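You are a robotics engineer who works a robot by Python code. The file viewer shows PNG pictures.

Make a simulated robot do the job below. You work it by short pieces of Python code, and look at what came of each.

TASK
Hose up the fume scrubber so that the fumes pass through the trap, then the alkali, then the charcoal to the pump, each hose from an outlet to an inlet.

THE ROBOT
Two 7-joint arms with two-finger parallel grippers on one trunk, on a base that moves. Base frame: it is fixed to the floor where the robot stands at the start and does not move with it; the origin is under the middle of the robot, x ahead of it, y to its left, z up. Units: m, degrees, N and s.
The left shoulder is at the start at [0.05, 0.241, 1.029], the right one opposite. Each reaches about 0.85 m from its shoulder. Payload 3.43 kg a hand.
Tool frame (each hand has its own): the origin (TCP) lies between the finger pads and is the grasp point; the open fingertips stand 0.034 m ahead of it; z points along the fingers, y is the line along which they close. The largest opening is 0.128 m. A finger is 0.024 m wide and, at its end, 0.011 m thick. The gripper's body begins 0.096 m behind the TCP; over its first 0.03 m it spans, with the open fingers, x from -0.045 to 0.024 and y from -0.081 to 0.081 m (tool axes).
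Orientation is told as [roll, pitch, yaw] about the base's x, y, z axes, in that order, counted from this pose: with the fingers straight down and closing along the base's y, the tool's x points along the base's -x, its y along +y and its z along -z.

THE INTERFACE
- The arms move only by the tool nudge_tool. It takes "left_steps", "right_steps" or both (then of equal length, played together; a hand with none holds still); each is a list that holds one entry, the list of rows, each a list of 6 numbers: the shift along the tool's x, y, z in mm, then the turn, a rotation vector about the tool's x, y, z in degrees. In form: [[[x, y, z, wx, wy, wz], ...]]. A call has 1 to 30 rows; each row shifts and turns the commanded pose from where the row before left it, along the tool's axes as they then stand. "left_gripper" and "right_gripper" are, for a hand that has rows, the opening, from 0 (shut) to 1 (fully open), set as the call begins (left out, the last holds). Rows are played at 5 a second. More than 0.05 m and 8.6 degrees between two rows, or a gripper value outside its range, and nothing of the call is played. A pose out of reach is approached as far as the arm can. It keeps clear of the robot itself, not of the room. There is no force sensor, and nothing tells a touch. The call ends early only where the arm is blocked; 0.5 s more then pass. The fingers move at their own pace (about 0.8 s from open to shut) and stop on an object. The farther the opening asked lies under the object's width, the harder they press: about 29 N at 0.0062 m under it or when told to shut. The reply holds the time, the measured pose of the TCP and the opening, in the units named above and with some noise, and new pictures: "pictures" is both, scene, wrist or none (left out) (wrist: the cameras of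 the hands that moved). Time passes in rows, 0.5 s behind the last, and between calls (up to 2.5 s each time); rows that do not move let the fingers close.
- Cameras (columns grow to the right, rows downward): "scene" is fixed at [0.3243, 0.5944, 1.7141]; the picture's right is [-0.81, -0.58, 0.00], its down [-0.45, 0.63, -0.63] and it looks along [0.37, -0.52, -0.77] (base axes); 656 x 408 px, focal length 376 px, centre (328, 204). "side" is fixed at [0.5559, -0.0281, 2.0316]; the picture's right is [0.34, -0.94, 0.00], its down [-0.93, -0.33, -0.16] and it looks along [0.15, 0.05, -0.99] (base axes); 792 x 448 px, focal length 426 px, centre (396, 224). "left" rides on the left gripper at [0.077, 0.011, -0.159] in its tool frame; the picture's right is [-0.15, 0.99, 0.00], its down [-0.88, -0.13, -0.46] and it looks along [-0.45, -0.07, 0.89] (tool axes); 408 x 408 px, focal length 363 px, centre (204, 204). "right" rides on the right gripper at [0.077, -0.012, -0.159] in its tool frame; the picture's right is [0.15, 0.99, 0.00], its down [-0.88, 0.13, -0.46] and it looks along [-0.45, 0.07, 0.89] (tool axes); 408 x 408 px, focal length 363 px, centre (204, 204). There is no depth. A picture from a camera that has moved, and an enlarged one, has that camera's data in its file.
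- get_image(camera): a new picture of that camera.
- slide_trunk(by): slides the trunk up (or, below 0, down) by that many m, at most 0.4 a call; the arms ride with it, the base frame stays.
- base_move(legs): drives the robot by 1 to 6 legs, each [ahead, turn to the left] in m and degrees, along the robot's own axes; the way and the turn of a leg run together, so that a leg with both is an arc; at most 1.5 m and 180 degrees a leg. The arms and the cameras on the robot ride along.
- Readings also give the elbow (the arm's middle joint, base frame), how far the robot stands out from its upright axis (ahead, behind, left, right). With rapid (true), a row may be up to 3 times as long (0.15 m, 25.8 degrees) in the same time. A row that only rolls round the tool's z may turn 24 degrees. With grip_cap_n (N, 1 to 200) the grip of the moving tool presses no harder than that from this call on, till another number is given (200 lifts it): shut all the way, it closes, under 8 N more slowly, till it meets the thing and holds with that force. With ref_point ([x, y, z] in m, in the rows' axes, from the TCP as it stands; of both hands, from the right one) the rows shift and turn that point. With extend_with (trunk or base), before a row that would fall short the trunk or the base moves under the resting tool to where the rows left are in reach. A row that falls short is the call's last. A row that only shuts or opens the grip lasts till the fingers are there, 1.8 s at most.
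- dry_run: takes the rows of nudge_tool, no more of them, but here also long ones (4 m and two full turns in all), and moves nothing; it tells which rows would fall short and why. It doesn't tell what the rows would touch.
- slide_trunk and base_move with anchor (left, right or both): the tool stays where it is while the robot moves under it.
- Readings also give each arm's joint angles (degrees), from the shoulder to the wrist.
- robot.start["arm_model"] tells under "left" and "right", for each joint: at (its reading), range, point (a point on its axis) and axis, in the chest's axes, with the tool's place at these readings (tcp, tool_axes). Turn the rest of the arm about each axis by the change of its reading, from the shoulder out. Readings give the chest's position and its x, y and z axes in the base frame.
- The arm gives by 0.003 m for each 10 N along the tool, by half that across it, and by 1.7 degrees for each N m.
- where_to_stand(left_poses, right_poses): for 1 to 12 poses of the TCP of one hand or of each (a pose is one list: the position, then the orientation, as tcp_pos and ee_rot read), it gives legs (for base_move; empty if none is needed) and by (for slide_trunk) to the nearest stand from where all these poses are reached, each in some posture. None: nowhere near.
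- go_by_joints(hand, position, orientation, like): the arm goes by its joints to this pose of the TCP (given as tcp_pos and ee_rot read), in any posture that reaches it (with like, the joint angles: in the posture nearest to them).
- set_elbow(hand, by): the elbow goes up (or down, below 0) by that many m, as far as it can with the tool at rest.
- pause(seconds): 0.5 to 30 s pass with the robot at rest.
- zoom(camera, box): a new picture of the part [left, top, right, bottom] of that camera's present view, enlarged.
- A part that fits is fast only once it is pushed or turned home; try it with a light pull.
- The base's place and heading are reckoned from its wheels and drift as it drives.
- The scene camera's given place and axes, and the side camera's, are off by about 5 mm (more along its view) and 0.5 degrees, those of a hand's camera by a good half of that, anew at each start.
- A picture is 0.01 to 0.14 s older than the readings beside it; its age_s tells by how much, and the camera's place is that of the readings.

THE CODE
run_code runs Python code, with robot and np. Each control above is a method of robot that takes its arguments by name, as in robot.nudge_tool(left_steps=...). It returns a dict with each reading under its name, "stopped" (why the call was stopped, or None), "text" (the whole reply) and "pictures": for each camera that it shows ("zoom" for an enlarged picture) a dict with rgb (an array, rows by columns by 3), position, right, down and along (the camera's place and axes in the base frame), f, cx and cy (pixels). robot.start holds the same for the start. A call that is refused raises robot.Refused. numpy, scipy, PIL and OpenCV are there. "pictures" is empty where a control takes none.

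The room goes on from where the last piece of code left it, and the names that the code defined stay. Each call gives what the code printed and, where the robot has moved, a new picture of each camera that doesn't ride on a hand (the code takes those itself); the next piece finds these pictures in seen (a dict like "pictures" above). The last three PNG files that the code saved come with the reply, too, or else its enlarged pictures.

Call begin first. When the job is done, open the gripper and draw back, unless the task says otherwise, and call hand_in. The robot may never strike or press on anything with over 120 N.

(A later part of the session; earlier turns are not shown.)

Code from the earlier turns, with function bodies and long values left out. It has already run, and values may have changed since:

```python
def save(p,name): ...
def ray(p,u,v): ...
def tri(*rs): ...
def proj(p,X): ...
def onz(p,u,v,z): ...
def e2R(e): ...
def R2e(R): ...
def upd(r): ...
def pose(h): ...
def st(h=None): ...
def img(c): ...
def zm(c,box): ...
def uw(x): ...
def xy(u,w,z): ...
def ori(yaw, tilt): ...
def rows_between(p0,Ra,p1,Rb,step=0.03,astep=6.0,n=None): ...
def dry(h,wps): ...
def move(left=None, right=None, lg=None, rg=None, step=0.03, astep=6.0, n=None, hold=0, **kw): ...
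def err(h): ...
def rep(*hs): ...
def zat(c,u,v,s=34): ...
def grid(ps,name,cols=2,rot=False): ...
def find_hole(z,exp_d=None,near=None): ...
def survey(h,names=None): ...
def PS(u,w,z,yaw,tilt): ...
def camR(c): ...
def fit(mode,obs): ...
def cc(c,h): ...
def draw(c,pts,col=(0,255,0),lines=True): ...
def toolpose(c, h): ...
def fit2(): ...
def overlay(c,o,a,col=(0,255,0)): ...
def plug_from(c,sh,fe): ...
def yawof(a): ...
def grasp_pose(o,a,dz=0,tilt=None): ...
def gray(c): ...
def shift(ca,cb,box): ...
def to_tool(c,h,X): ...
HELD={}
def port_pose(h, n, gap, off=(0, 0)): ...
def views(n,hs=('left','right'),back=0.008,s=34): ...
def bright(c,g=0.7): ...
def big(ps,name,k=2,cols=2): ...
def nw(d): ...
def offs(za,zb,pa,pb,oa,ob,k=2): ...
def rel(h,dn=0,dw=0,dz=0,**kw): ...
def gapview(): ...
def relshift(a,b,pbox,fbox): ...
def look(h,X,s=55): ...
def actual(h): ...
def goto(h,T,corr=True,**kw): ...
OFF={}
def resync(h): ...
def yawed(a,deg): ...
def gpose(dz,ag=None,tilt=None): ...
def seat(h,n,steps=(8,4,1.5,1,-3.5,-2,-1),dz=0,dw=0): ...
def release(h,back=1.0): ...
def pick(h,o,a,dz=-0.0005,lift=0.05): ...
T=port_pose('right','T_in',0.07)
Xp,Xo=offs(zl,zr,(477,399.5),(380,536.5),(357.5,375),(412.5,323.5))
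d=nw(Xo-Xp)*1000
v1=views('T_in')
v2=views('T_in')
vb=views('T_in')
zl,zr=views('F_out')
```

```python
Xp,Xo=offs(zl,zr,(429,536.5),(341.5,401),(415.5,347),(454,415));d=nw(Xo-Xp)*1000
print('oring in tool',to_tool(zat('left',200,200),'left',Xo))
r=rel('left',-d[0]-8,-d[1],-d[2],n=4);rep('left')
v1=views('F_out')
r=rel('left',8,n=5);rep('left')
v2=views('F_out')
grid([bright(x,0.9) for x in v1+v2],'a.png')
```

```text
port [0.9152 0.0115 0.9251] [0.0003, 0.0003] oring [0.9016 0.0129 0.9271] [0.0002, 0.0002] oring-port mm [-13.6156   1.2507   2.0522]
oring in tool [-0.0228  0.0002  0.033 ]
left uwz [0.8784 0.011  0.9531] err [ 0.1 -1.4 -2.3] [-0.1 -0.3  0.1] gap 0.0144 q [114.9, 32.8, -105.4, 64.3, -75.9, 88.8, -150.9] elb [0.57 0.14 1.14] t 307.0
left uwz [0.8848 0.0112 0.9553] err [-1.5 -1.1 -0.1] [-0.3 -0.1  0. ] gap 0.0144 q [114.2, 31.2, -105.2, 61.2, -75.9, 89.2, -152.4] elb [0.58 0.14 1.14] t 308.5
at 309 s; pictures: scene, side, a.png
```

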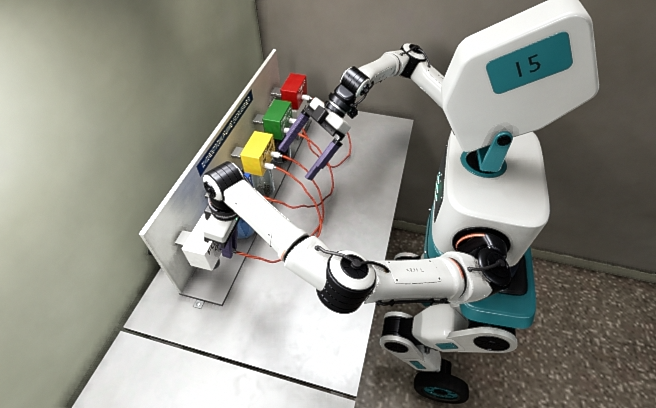

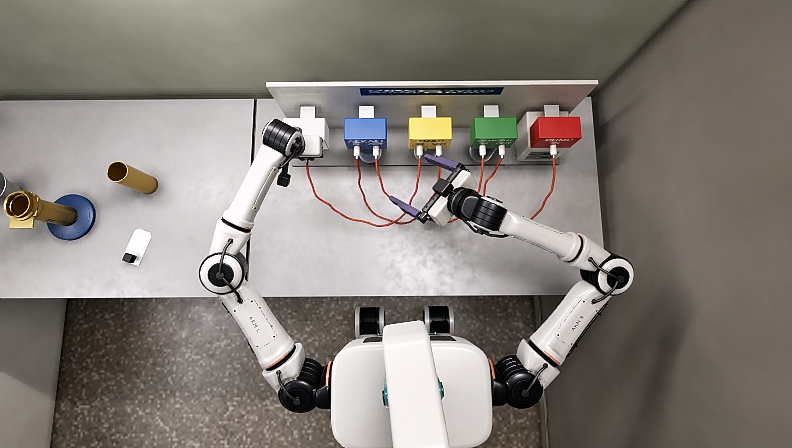

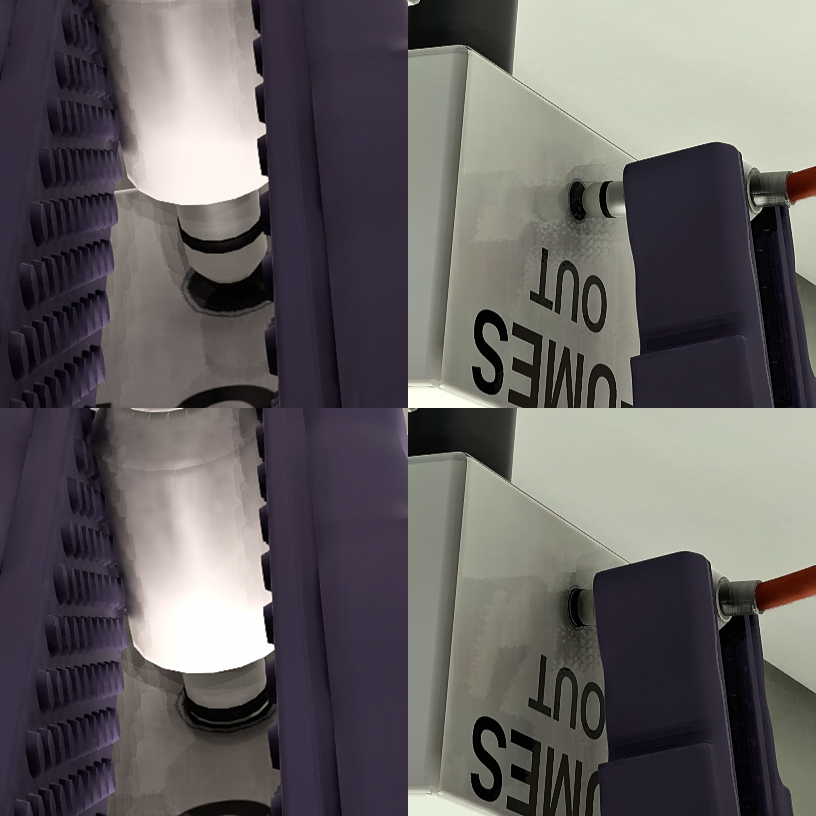

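```python
seat('left','F_out',steps=(8,4,1.5,1,-3.5,-2,-1.5))
release('left',1.5)
r=rel('left',-50,0,20)
vb=views('F_out');grid([bright(x,1.0) for x in vb],'a.png')
r=move(left=PS(0.66,0.05,1.07,0,20),right=PS(0.66,-0.48,1.07,0,20),lg=1.0,rg=1.0,hold=2);rep()
zs=[zm('side',b) for b in ([280,110,412,185],[400,110,532,185],[470,110,602,185])]
grid(zs,'b.png',cols=1)
save(zm('side',[270,100,610,292]),'c.png')
```

```text
8 tip gap by cam [-2.2  0.2  0.2] err [-3.   0.1 -1.8] [-0.2  0.4  0. ]
4 tip gap by cam [ 1.1  0.6 -1.7] err [-2.7  0.1 -0.9] [0.2 0.5 0.3]
1.5 tip gap by cam [ 1.4  0.6 -1.7] err [-4.   0.1 -0.8] [0.2 0.6 0.3]
1 tip gap by cam [ 2.8 -1.3 -1.7] err [-4.9 -0.  -0.7] [0.  0.8 0.1]
-3.5 tip gap by cam [ 2.1 -0.3 -1.3] err [-1.6  0.  -0.9] [0.  0.4 0.1]
-2 tip gap by cam [ 2.8  0.6 -3. ] err [ 0.3 -0.1 -1.1] [0.  0.2 0. ]
-1.5 tip gap by cam [ 2.1  0.8 -1.9] err [ 1.7 -0.1 -1.2] [-0.1 -0.1  0. ]
left uwz [0.6597 0.0484 1.0688] err [-0.3 -1.6 -1.2] [ 0.  -0.2 -0. ] gap 0.1276 q [140.2, 64.2, -96.0, 113.4, -69.4, 104.0, -128.9] elb [0.42 0.26 1.15] t 321.9
right uwz [ 0.6588 -0.48    1.0686] err [-1.2 -0.  -1.4] [-0.2  0.1  0.3] gap 0.1276 q [128.1, 53.9, -81.6, 114.3, -69.9, 106.0, -115.8] elb [ 0.48 -0.73  1.16] t 321.9
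at 322 s; pictures: scene, side, a.png, b.png, c.png
```

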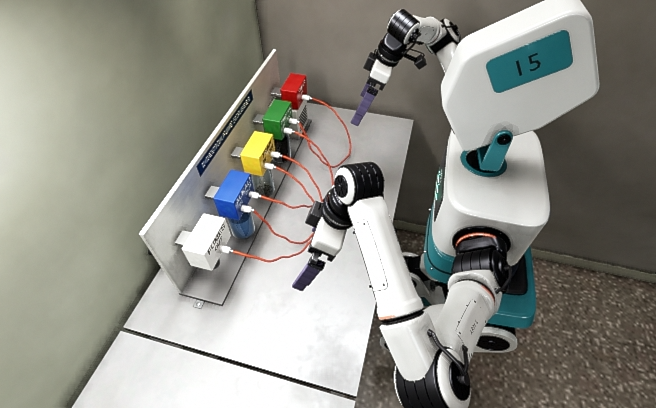

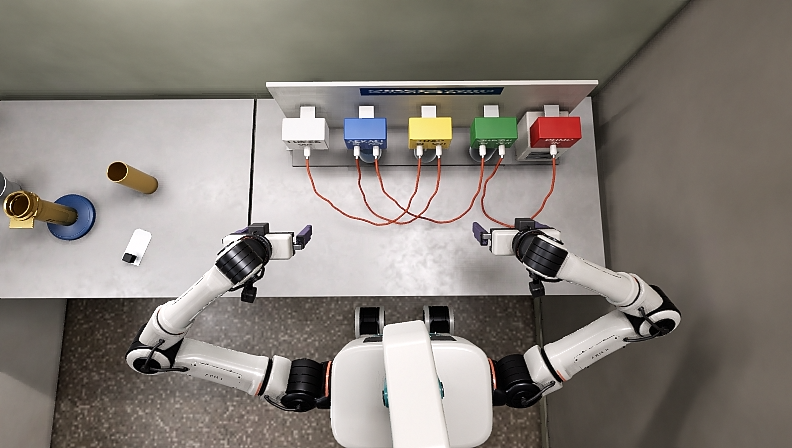

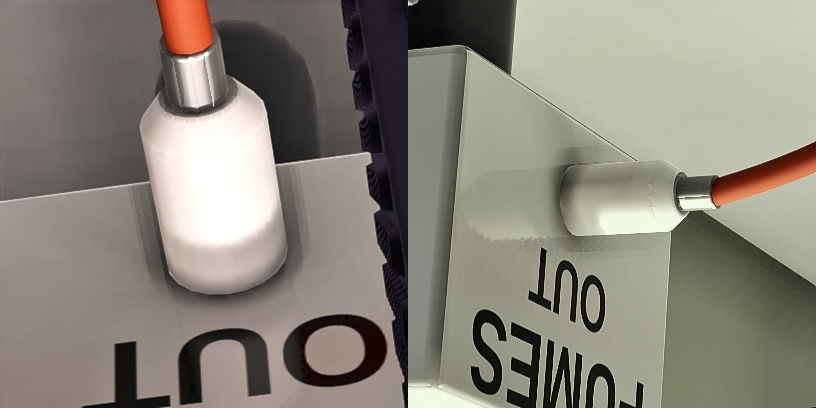

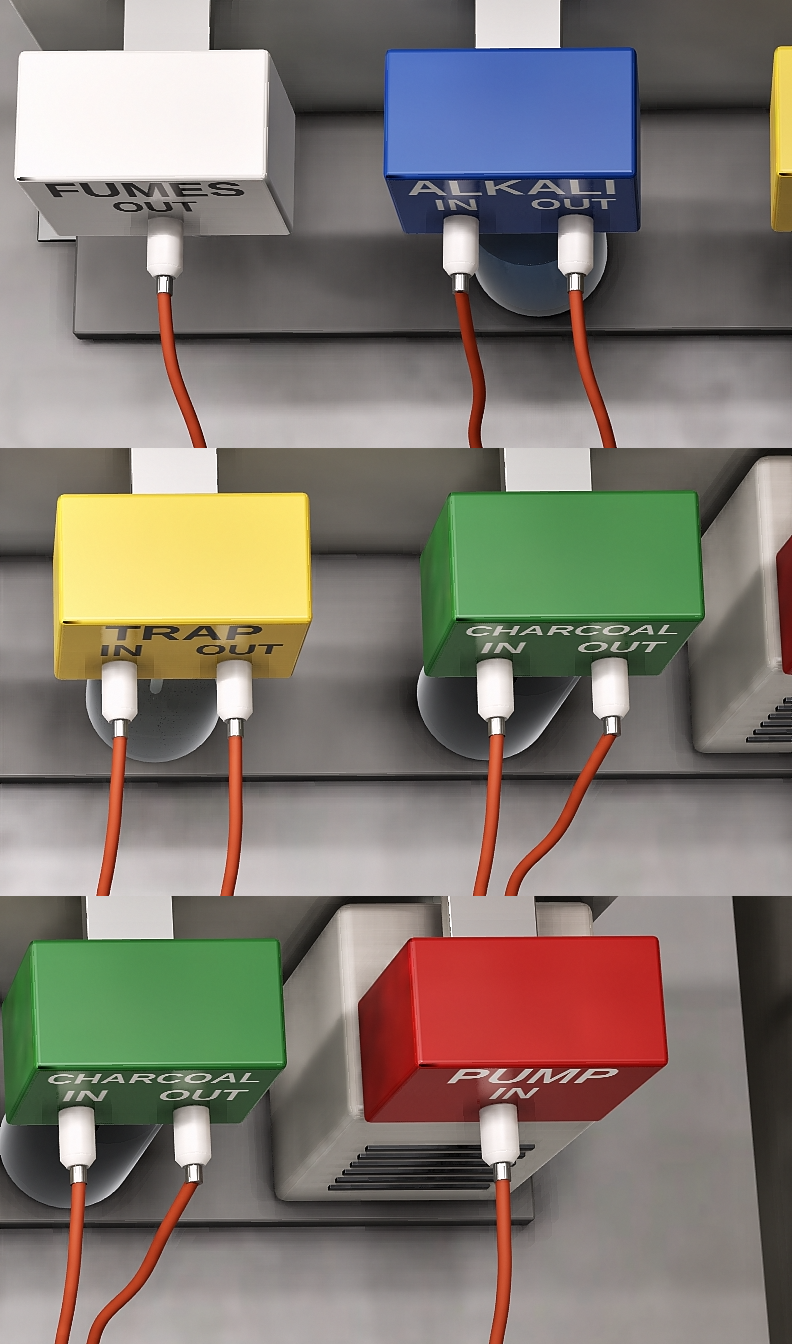

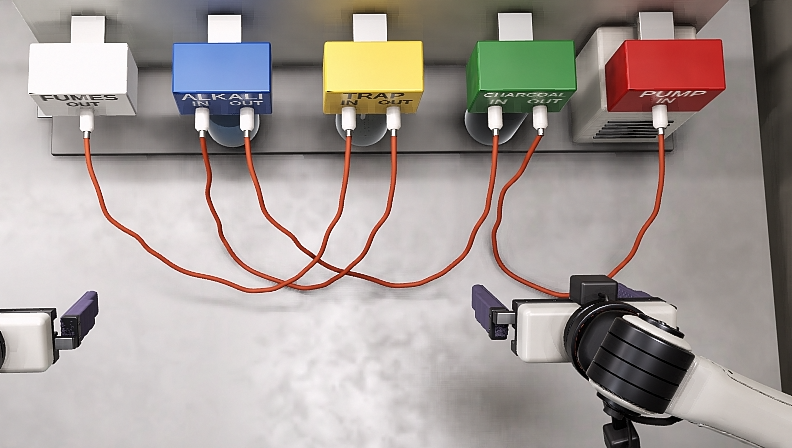

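```python
r=move(left=PS(0.60,0.05,1.10,0,20),right=PS(0.60,-0.46,1.10,0,20),hold=1);rep()
upd(robot.pause(seconds=8))
z2=[zm('side',b) for b in ([280,110,412,185],[400,110,532,185],[470,110,602,185])]
for k,pts in enumerate([[(165,270),(460,268),(576,267)],[(120,265),(235,264),(496,263),(611,262)],[(501,260)]]):
    for u,v in pts: print(k,u,np.round(shift(zs[k],z2[k],(u-22,v-30,u+22,v+20)),1))
save(zm('side',[270,100,610,292]),'c.png')
```

```text
left uwz [0.5998 0.0495 1.0993] err [-0.2 -0.5 -0.7] [-0.1 -0.2 -0. ] gap 0.1276 q [148.8, 66.3, -93.7, 116.8, -60.8, 110.6, -124.5] elb [0.4  0.27 1.15] t 323.1
right uwz [ 0.5994 -0.4585  1.1   ] err [-0.6  1.5  0. ] [-0.2  0.1  0.1] gap 0.1276 q [139.0, 51.9, -82.1, 117.4, -58.6, 107.6, -108.1] elb [ 0.46 -0.72  1.19] t 323.1
0 165 [0. 0.]
0 460 [-0.  0.]
0 576 [-0.  0.]
1 120 [ 0. -0.]
1 235 [ 0. -0.]
1 496 [-0. -0.]
1 611 [-0. -0.]
2 501 [-0. -0.]
at 331 s; pictures: scene, side, c.png
```

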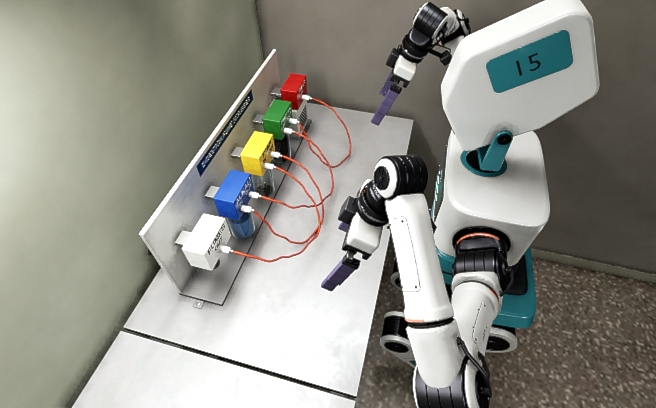

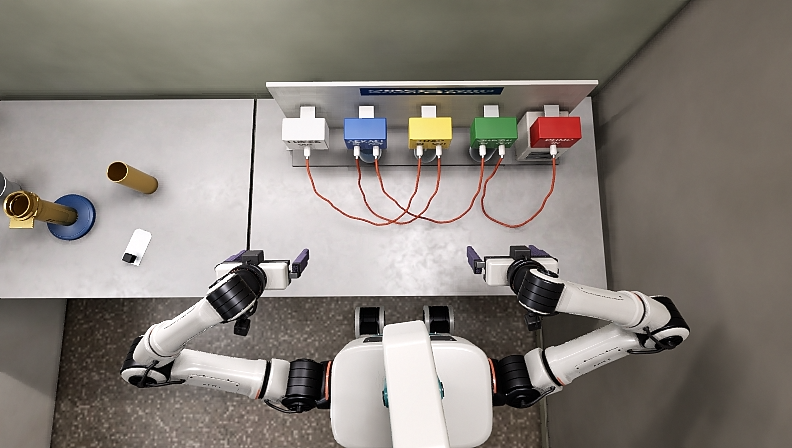

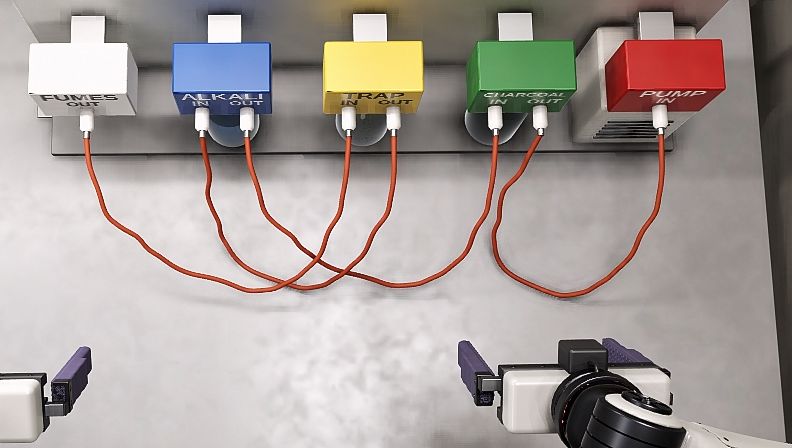

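Request:
hand_in()

```text
Handed in.
```

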